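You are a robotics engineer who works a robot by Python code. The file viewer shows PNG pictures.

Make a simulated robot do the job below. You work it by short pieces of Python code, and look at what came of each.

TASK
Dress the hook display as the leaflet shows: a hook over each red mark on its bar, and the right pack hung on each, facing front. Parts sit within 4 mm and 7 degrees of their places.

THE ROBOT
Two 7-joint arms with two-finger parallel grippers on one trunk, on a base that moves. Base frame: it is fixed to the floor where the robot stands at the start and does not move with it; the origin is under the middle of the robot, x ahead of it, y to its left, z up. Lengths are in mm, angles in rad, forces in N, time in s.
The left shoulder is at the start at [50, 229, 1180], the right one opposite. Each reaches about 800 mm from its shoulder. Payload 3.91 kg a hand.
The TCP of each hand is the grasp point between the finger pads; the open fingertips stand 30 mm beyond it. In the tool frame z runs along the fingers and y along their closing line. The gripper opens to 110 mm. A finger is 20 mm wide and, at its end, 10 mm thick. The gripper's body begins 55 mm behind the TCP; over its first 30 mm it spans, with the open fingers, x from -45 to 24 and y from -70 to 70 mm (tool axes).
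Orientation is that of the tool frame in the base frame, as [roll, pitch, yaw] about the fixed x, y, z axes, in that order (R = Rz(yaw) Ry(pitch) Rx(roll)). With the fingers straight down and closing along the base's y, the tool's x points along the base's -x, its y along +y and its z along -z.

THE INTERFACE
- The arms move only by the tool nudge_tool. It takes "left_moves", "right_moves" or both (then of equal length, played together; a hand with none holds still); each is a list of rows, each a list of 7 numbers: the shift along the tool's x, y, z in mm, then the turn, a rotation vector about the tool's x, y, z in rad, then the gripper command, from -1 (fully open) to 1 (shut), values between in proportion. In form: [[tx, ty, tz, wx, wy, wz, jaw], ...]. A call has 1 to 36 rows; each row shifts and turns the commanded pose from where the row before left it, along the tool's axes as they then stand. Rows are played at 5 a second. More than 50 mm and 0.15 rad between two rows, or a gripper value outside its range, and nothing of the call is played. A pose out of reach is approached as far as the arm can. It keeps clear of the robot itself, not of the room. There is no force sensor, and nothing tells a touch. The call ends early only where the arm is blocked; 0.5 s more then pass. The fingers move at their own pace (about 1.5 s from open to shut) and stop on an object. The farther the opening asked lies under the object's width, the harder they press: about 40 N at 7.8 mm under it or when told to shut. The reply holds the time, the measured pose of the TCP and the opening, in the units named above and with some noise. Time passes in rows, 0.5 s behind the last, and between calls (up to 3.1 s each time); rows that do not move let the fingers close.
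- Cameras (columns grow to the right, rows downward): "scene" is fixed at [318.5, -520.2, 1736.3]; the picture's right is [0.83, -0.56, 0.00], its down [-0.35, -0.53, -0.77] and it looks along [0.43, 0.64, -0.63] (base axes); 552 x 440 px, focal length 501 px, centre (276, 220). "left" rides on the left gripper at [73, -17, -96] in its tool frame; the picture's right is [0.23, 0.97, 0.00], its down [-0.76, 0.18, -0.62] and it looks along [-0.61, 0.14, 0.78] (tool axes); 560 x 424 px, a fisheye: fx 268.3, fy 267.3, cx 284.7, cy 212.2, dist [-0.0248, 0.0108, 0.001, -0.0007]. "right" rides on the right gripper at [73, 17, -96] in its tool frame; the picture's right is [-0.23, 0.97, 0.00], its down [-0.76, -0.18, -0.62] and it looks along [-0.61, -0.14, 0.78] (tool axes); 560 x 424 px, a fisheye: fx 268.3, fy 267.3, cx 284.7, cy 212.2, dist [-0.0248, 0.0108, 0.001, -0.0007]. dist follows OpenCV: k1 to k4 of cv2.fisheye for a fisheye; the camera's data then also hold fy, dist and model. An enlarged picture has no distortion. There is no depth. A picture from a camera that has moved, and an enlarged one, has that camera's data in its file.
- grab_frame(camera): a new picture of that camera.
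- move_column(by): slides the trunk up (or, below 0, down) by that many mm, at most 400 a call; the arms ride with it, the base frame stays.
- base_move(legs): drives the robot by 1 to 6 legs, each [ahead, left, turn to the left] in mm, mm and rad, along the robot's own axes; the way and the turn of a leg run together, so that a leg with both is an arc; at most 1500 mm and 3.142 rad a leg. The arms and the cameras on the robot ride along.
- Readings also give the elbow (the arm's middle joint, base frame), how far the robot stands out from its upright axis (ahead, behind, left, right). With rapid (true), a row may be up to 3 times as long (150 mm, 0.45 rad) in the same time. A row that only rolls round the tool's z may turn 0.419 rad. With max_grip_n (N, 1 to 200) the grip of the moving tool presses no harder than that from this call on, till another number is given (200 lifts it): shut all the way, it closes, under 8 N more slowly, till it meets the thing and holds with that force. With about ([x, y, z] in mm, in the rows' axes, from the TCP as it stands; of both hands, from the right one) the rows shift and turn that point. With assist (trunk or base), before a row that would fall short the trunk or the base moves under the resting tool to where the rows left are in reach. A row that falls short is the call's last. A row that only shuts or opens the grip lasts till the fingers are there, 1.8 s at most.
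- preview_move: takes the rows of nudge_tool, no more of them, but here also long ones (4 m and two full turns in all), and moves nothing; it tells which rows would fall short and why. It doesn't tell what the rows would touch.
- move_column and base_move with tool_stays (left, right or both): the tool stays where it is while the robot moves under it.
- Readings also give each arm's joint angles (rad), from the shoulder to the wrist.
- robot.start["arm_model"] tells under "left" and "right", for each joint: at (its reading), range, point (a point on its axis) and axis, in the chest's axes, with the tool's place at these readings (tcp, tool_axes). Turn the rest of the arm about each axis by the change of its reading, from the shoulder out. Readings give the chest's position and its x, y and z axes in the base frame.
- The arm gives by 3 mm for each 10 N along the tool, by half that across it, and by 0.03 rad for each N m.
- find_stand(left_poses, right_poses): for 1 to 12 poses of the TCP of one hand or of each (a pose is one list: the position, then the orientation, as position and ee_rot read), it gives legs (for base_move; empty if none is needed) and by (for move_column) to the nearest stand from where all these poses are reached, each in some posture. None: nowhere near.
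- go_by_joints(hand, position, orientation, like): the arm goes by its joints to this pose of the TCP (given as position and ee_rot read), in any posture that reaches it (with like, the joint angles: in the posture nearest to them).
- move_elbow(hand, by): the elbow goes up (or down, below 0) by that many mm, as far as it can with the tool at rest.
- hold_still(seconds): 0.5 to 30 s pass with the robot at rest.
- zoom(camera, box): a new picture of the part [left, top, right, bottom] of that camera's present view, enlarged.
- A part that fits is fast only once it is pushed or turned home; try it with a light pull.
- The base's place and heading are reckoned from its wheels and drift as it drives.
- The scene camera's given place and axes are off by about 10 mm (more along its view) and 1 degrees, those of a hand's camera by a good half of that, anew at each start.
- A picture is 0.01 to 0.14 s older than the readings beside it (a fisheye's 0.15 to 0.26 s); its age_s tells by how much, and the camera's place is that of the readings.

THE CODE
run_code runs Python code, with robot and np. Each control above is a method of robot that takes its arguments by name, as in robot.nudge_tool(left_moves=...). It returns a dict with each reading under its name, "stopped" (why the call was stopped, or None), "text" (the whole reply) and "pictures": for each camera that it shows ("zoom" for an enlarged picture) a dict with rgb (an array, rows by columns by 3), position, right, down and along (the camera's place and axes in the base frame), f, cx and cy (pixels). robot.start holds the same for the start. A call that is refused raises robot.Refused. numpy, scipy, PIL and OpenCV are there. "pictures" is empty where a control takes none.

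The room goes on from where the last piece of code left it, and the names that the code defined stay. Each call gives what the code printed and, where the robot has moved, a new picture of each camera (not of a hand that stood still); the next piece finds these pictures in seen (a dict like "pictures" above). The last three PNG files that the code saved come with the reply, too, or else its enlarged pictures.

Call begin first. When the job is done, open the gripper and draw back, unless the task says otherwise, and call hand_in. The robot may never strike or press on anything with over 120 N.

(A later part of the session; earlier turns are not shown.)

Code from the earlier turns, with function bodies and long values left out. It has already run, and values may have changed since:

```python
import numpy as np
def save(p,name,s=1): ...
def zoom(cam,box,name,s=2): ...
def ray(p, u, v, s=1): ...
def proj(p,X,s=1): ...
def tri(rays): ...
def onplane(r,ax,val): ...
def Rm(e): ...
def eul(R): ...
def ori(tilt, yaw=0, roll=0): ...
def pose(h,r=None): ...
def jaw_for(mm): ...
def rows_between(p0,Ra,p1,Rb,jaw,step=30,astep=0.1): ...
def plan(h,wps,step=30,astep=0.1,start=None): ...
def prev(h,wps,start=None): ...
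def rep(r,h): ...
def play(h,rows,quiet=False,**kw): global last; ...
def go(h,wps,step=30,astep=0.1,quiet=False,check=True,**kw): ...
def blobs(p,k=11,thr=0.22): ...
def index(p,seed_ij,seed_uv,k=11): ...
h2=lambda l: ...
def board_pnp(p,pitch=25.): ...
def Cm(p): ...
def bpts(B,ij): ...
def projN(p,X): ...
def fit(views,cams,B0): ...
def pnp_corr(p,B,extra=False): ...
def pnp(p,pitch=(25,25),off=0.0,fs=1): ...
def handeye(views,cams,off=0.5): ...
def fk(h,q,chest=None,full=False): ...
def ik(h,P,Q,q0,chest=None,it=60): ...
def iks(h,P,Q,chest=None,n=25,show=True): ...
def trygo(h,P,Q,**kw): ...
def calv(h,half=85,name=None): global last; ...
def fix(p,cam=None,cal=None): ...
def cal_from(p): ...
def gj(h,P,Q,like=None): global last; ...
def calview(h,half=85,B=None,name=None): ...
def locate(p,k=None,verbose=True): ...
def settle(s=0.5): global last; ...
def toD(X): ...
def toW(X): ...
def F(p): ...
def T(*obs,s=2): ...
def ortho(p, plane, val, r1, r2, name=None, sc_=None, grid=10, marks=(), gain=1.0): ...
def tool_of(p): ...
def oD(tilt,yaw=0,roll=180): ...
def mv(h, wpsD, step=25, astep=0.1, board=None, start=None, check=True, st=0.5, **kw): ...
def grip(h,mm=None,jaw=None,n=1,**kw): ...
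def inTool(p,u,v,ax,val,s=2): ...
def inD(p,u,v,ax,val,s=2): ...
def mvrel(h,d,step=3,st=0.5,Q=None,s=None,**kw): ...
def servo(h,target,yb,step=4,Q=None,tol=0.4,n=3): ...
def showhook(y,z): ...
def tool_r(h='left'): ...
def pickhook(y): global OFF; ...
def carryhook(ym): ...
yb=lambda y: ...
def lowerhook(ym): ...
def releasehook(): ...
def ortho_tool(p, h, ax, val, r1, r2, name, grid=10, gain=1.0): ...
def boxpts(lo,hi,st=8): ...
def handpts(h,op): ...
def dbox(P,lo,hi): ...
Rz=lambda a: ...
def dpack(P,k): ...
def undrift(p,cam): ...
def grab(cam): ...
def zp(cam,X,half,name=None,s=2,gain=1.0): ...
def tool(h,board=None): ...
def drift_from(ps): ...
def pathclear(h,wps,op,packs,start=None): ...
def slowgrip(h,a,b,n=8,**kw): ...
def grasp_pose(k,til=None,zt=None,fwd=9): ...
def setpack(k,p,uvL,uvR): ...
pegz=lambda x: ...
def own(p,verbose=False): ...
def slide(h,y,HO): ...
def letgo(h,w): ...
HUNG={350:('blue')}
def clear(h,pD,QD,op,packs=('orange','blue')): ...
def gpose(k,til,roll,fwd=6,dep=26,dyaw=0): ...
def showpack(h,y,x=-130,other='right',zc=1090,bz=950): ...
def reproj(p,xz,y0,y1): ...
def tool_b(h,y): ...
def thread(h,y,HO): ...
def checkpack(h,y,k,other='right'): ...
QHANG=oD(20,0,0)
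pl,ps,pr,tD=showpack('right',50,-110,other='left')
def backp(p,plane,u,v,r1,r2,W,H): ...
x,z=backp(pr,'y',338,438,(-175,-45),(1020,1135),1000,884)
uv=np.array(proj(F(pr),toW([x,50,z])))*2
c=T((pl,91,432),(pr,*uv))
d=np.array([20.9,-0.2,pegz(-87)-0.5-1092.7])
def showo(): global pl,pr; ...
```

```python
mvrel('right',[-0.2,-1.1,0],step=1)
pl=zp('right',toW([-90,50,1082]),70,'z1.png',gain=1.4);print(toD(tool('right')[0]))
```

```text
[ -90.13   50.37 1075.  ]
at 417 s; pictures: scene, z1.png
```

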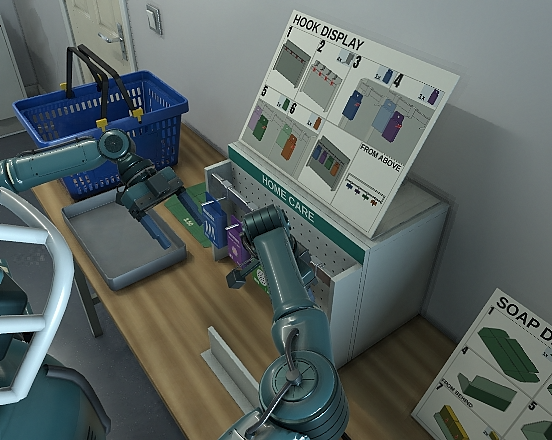

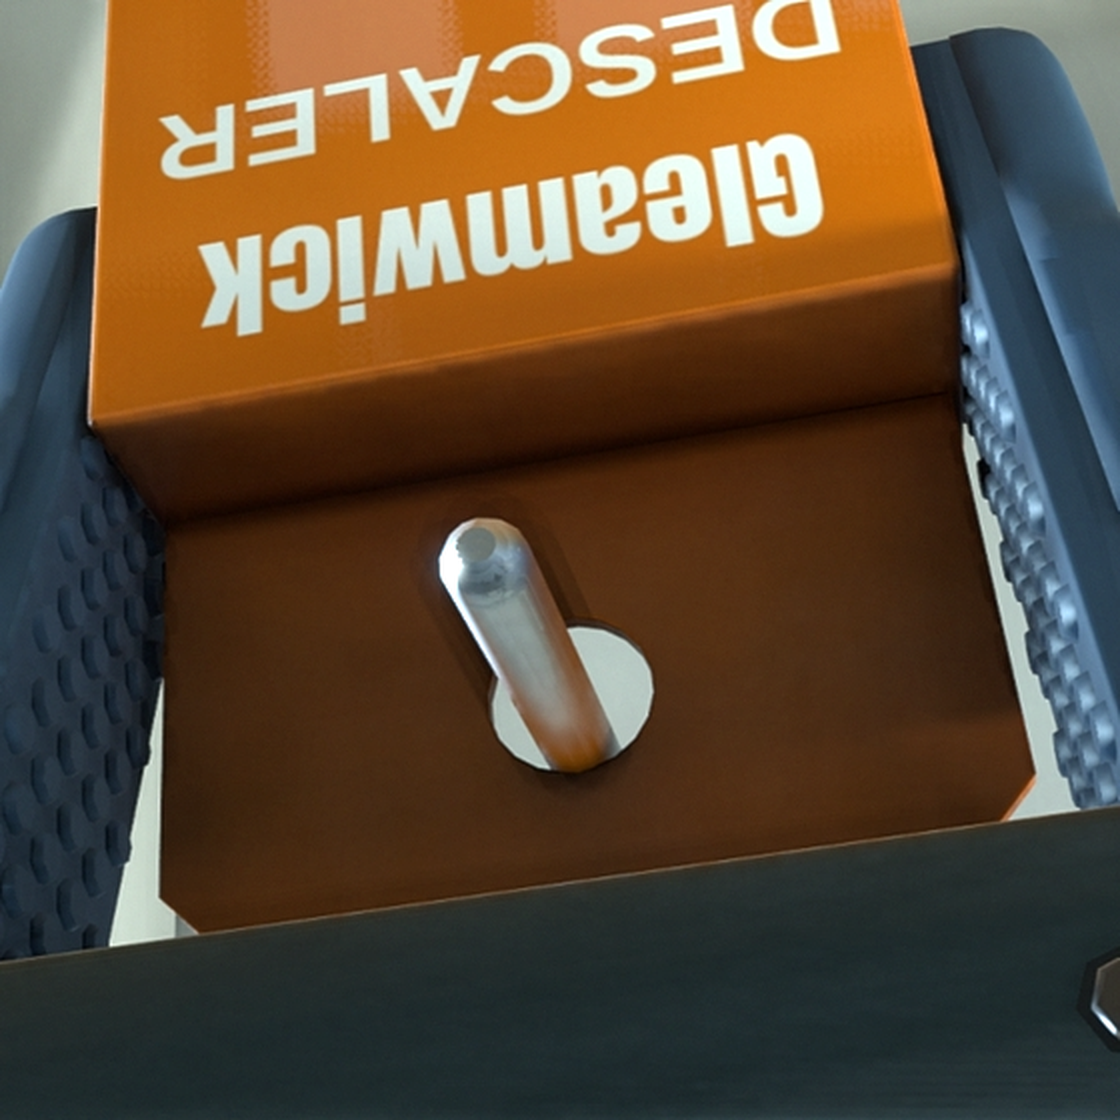

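```python
letgo('right',57.5)
HUNG[50]='orange'
pl,ps,pr=checkpack('right',50,'orange',other='left')
```

```text
right opening 60.5 None
right opening 70.5 None
at 424 s; pictures: scene, right, z1.png, z2.png, z3.png
```

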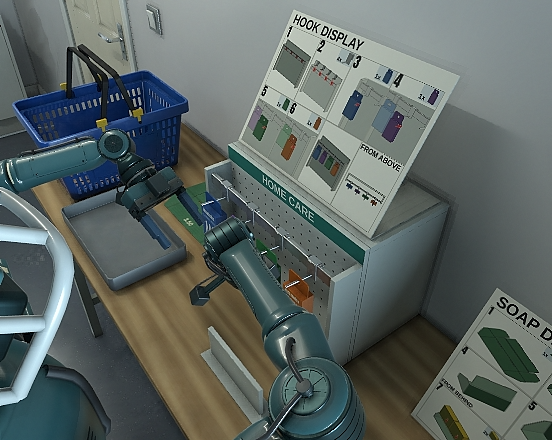

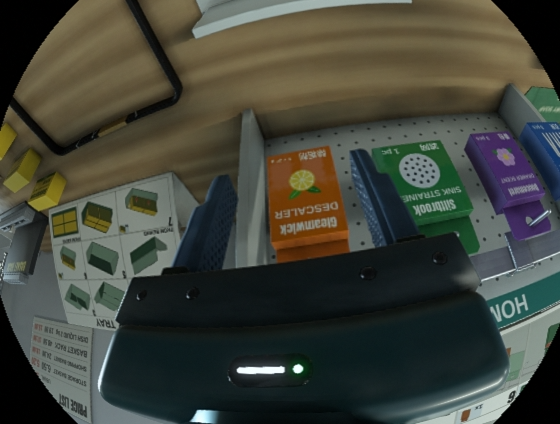

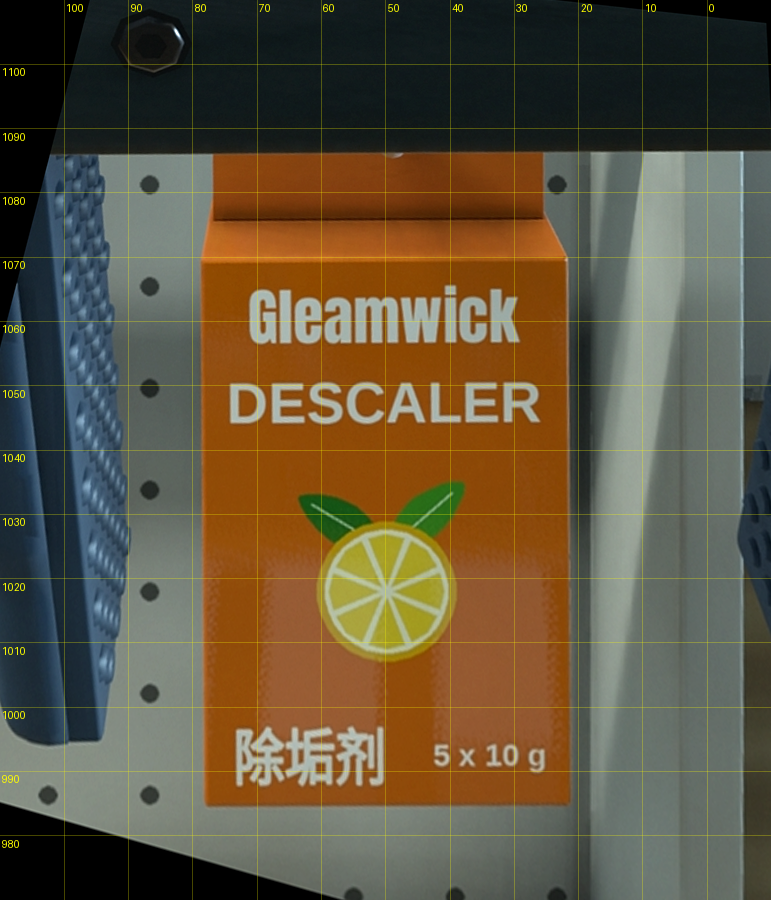

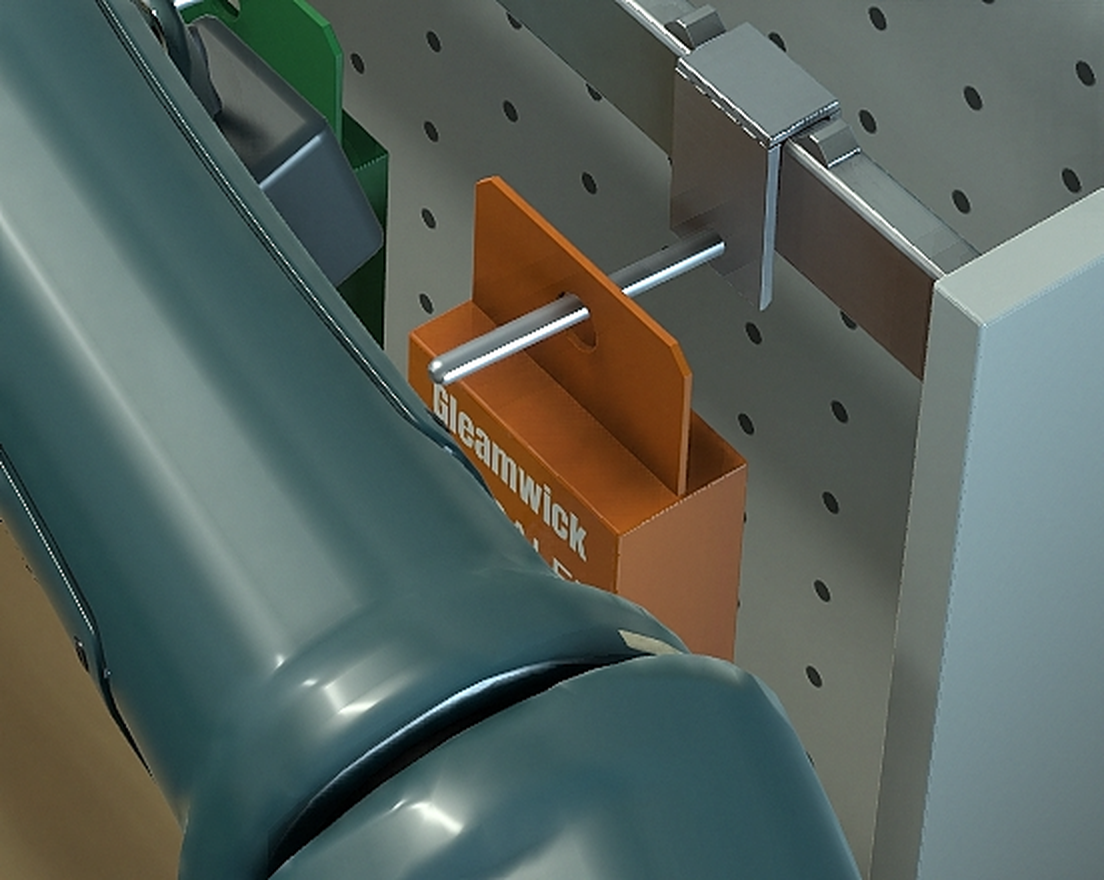

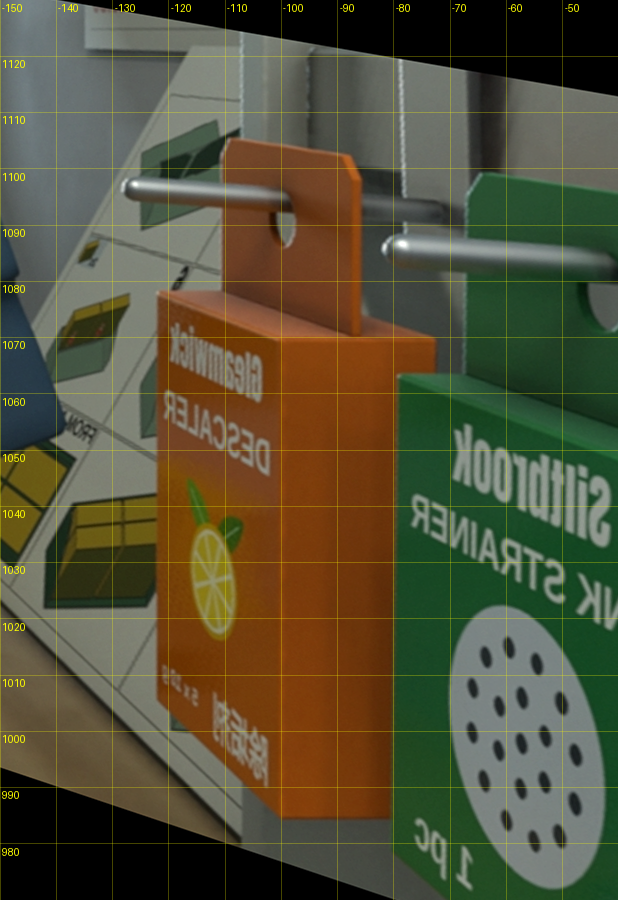

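```python
wR=[([-200,30,1100],QHANG),([-240,-150,1150],QHANG)]
pathclear('right',wR,72,())
mv('right',wR,step=25)
grip('right',110,n=4)
settle(3)
p1=zp('scene',toW([-85,200,1060]),80,'z1.png',gain=1.3)
p2=undrift(robot.zoom(camera='scene',box=[235,5,465,240])['pictures']['zoom'],'scene');save(p2,'z2.png',2)
p3=undrift(robot.zoom(camera='scene',box=[295,130,410,235])['pictures']['zoom'],'scene');save(p3,'z3.png',2)
```

```text
clearance {'plinth': 76, 'soap': 297, 'wall': 369, 'table': 198, 'rack': 122, 'pegs': 44, 'tray': 386, 'hung': 40}
right t 427.3 D [-243.8 -147.7 1150.3] err [-3.8  2.3  0.3] rot deg [-0.22 -0.3  -0.23] open 70.5 q [ 2.05  0.7  -1.58  2.11 -1.44  1.57 -1.79] elbow [ 427. -505. 1302.]
right opening 110.0 None
at 432 s; pictures: scene, right, z1.png, z2.png, z3.png
```

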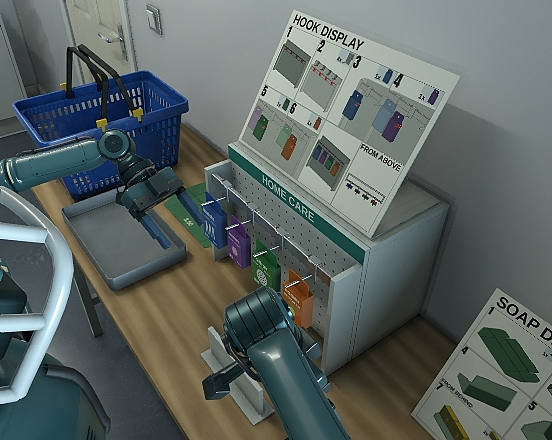

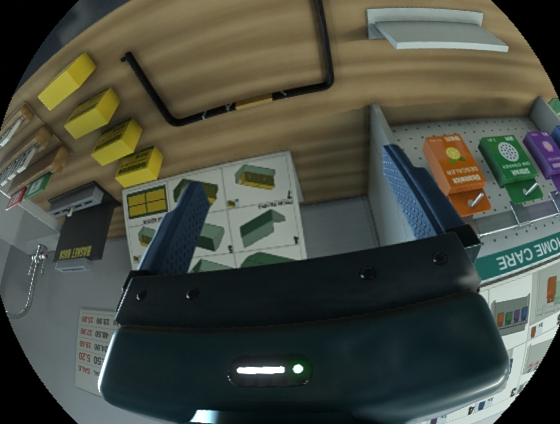

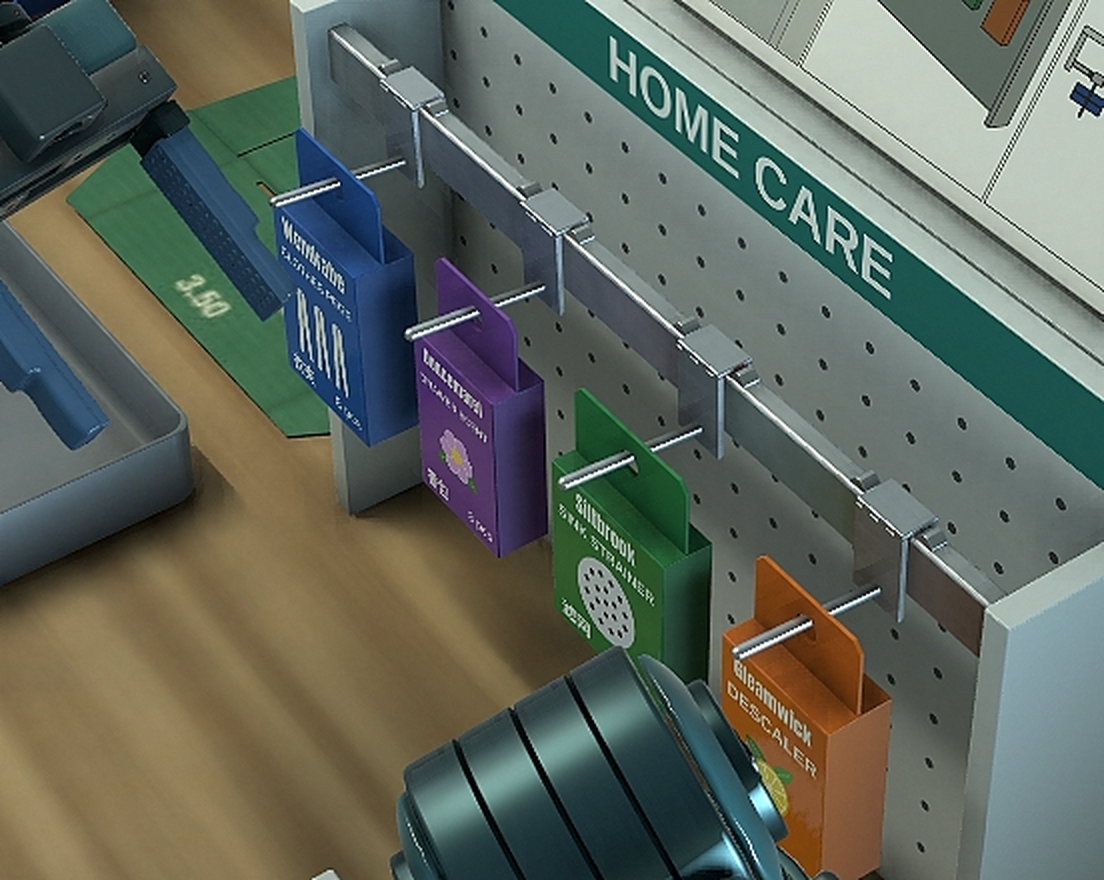

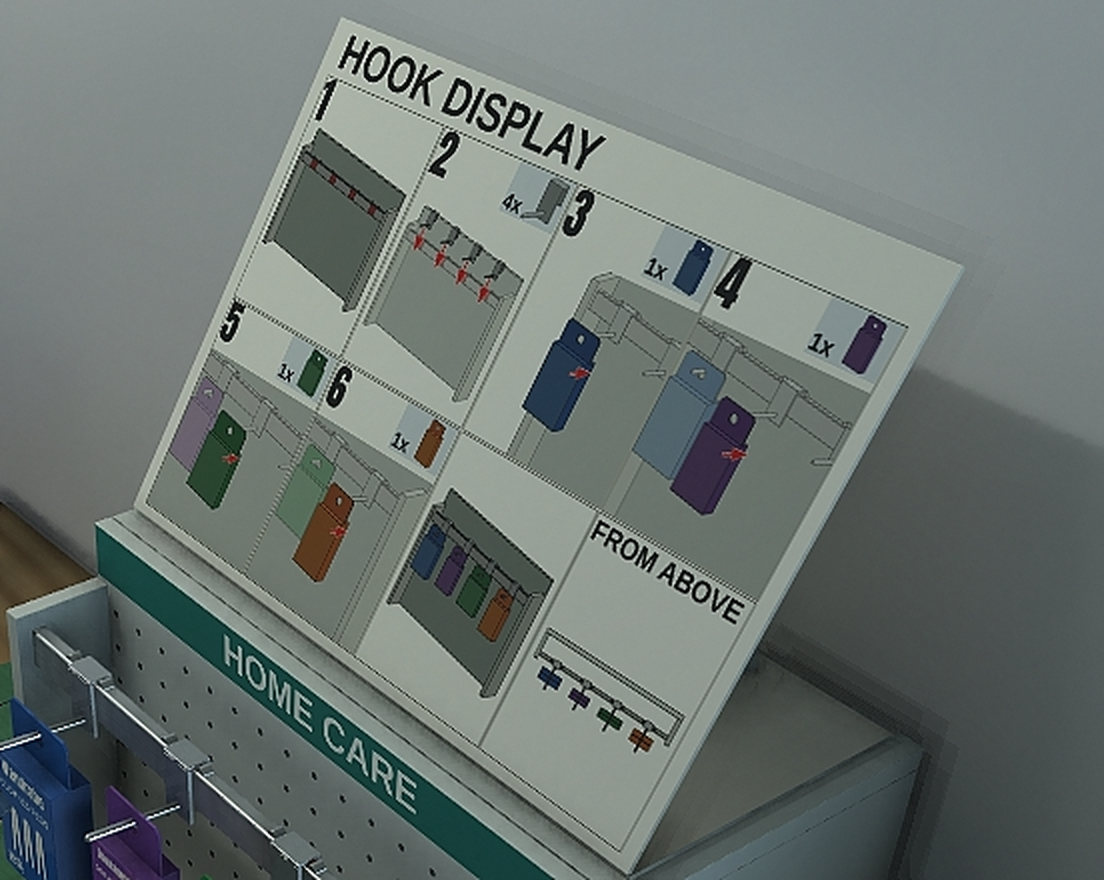

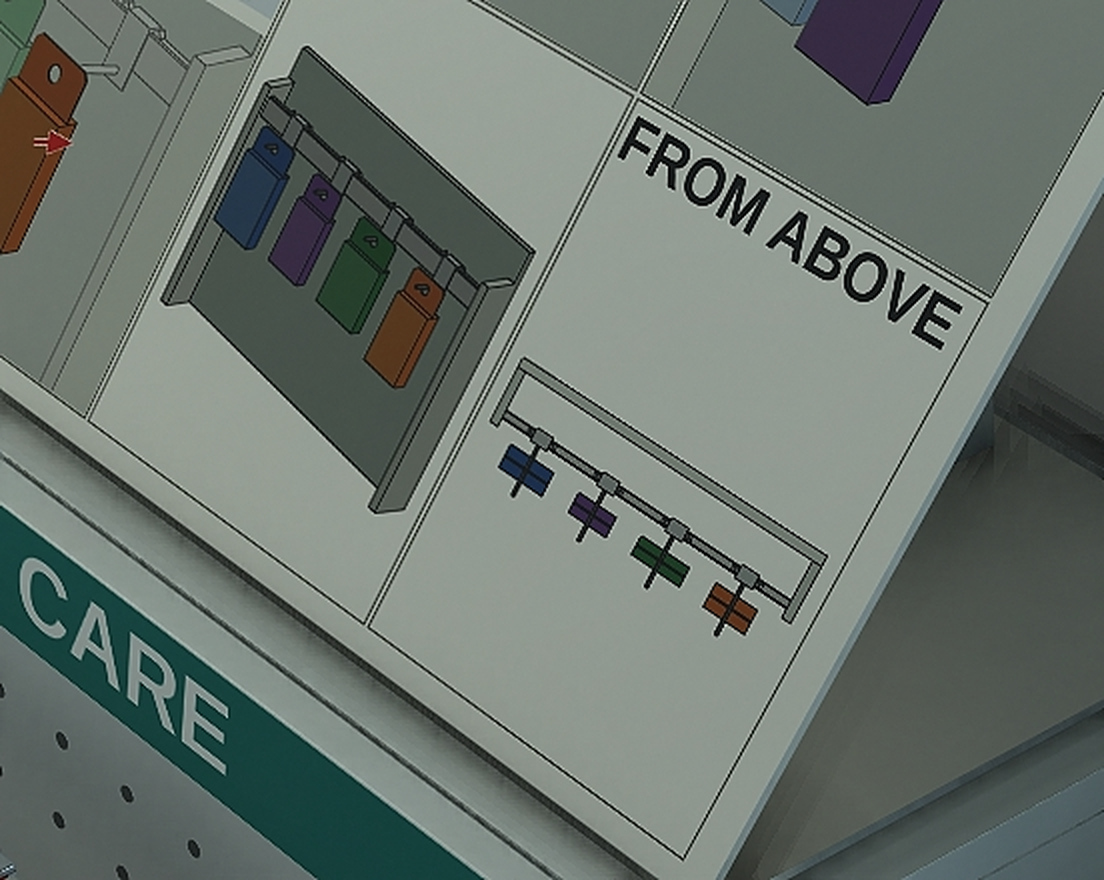

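```python
wL=[([-260,340,1160],oD(45,-60,0))]
pathclear('left',wL,110,())
mv('left',wL,step=20)
grip('left',110,n=4)
settle(10)
for nm,y0,y1,f in (('a',200,400,'z1.png'),('b',0,200,'z2.png')):
    pb=zp('scene',toW([0,(y0+y1)/2,1040]),55);own(pb,True)
    p=zp('scene',toW([-85,(y0+y1)/2,1075]),52);p['own']=pb['own']
    ortho(p,'z',1070,(-130,-40),(y0,y1),f,gain=1.4)
pb=zp('left',toW([0,250,950]),60);own(pb,True)
p=zp('left',toW([-90,210,1040]),110);p['own']=pb['own']
ortho(p,'x',-99,(0,410),(960,1130),'z3.png',gain=1.3)
```

```text
clearance {'plinth': 130, 'soap': 526, 'wall': 362, 'table': 245, 'rack': 184, 'pegs': 30, 'tray': 212, 'hung': 42}
left t 433.8 D [-260.7  337.7 1160.9] err [-0.7 -2.3  0.9] rot deg [0.28 0.19 0.24] open 81.8 q [ 1.72  1.76 -1.29  2.02  2.22 -1.35 -0.66] elbow [ 164.  446. 1177.]
left opening 109.7 None
  own scene n 49 res 0.04 corr [0.25 0.2  0.13] [ 0.01 -0.01 -0.01]
  own scene n 45 res 0.03 corr [0.24 0.16 0.15] [ 0.01 -0.01 -0.01]
  own left n 29 res 0.03 corr [ 0.37 -0.9  -2.21] [-0.04  0.13  0.14]
at 445 s; pictures: scene, left, z1.png, z2.png, z3.png
```

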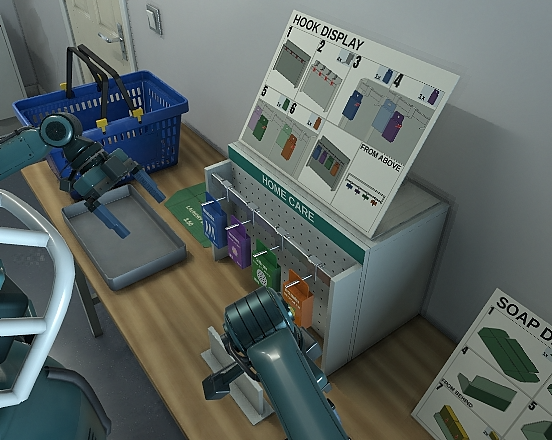

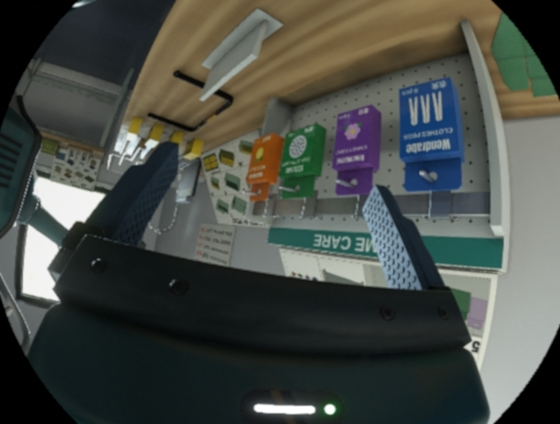

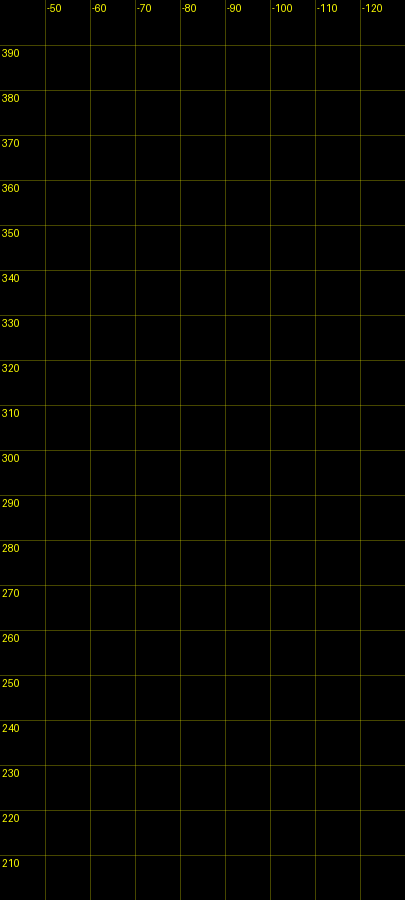

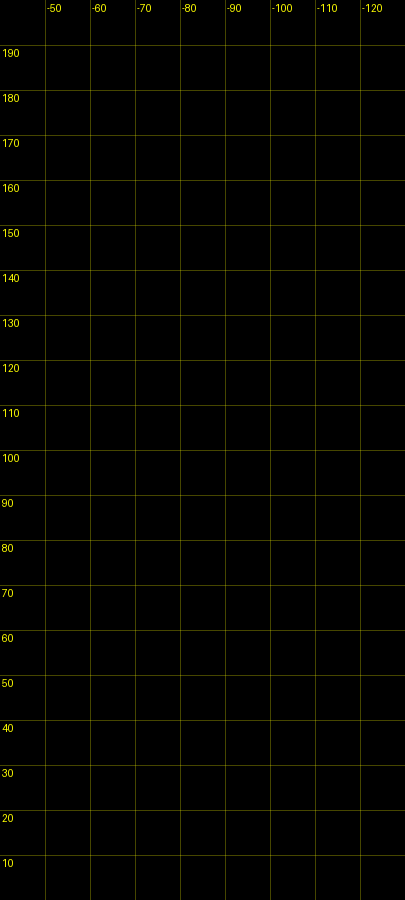

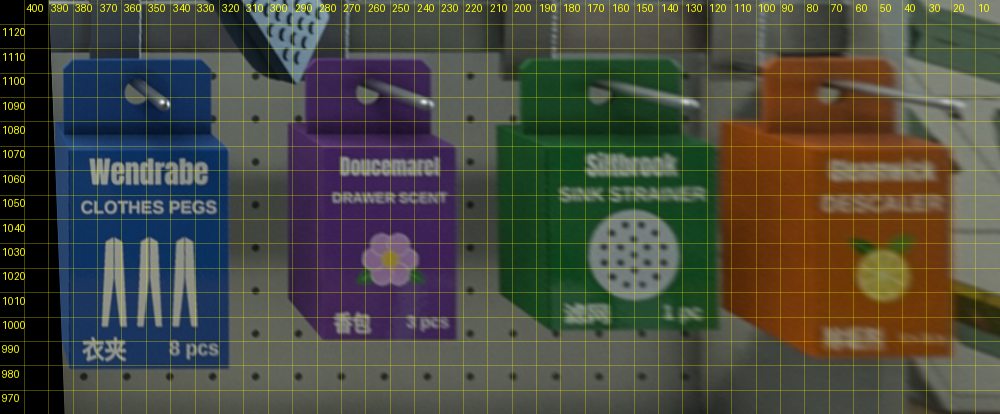

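```python
for nm,y0,y1,f in (('a',200,400,'z1.png'),('b',0,200,'z2.png')):
    pb=zp('scene',toW([0,(y0+y1)/2,1040]),55);own(pb)
    p=zp('scene',toW([-85,(y0+y1)/2,1075]),56);p['own']=pb['own']
    ortho(p,'z',1070,(y0,y1),(-130,-40),f,gain=1.5)
```

```text
at 445 s; pictures: z1.png, z2.png
```

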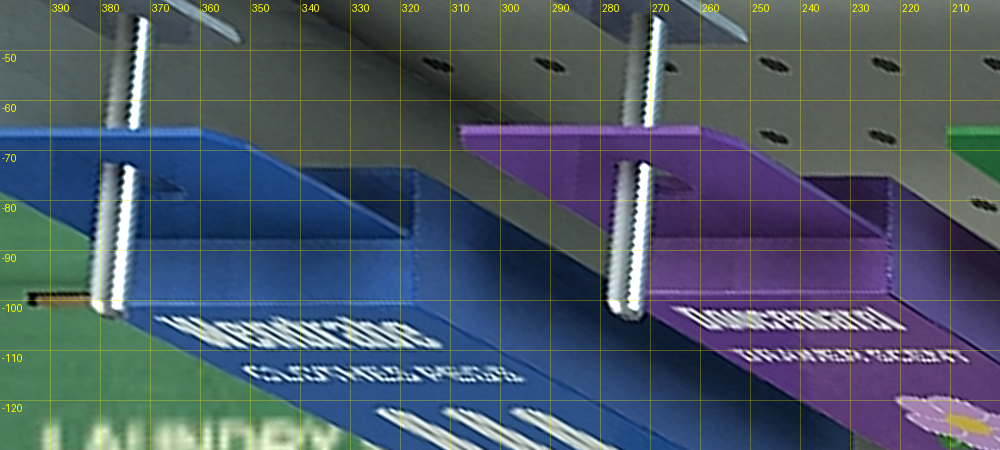

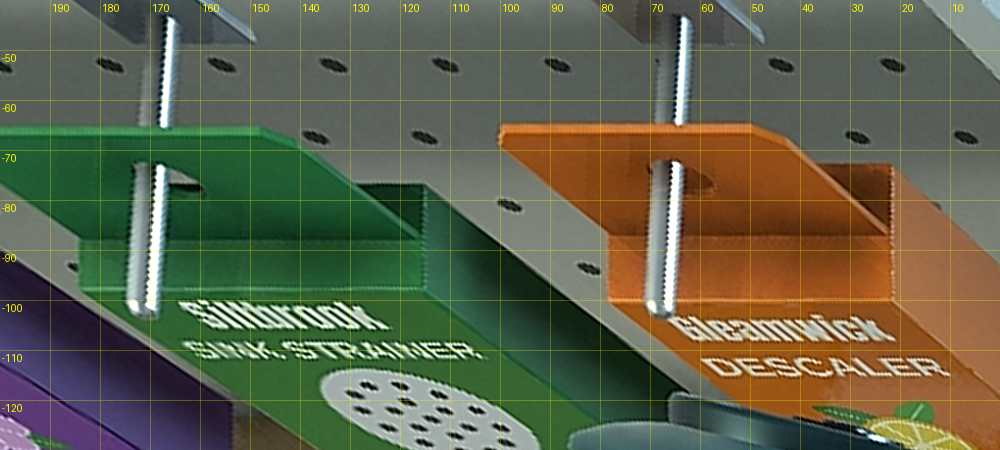

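Request:
hand_in()

```text
Handed in.
```

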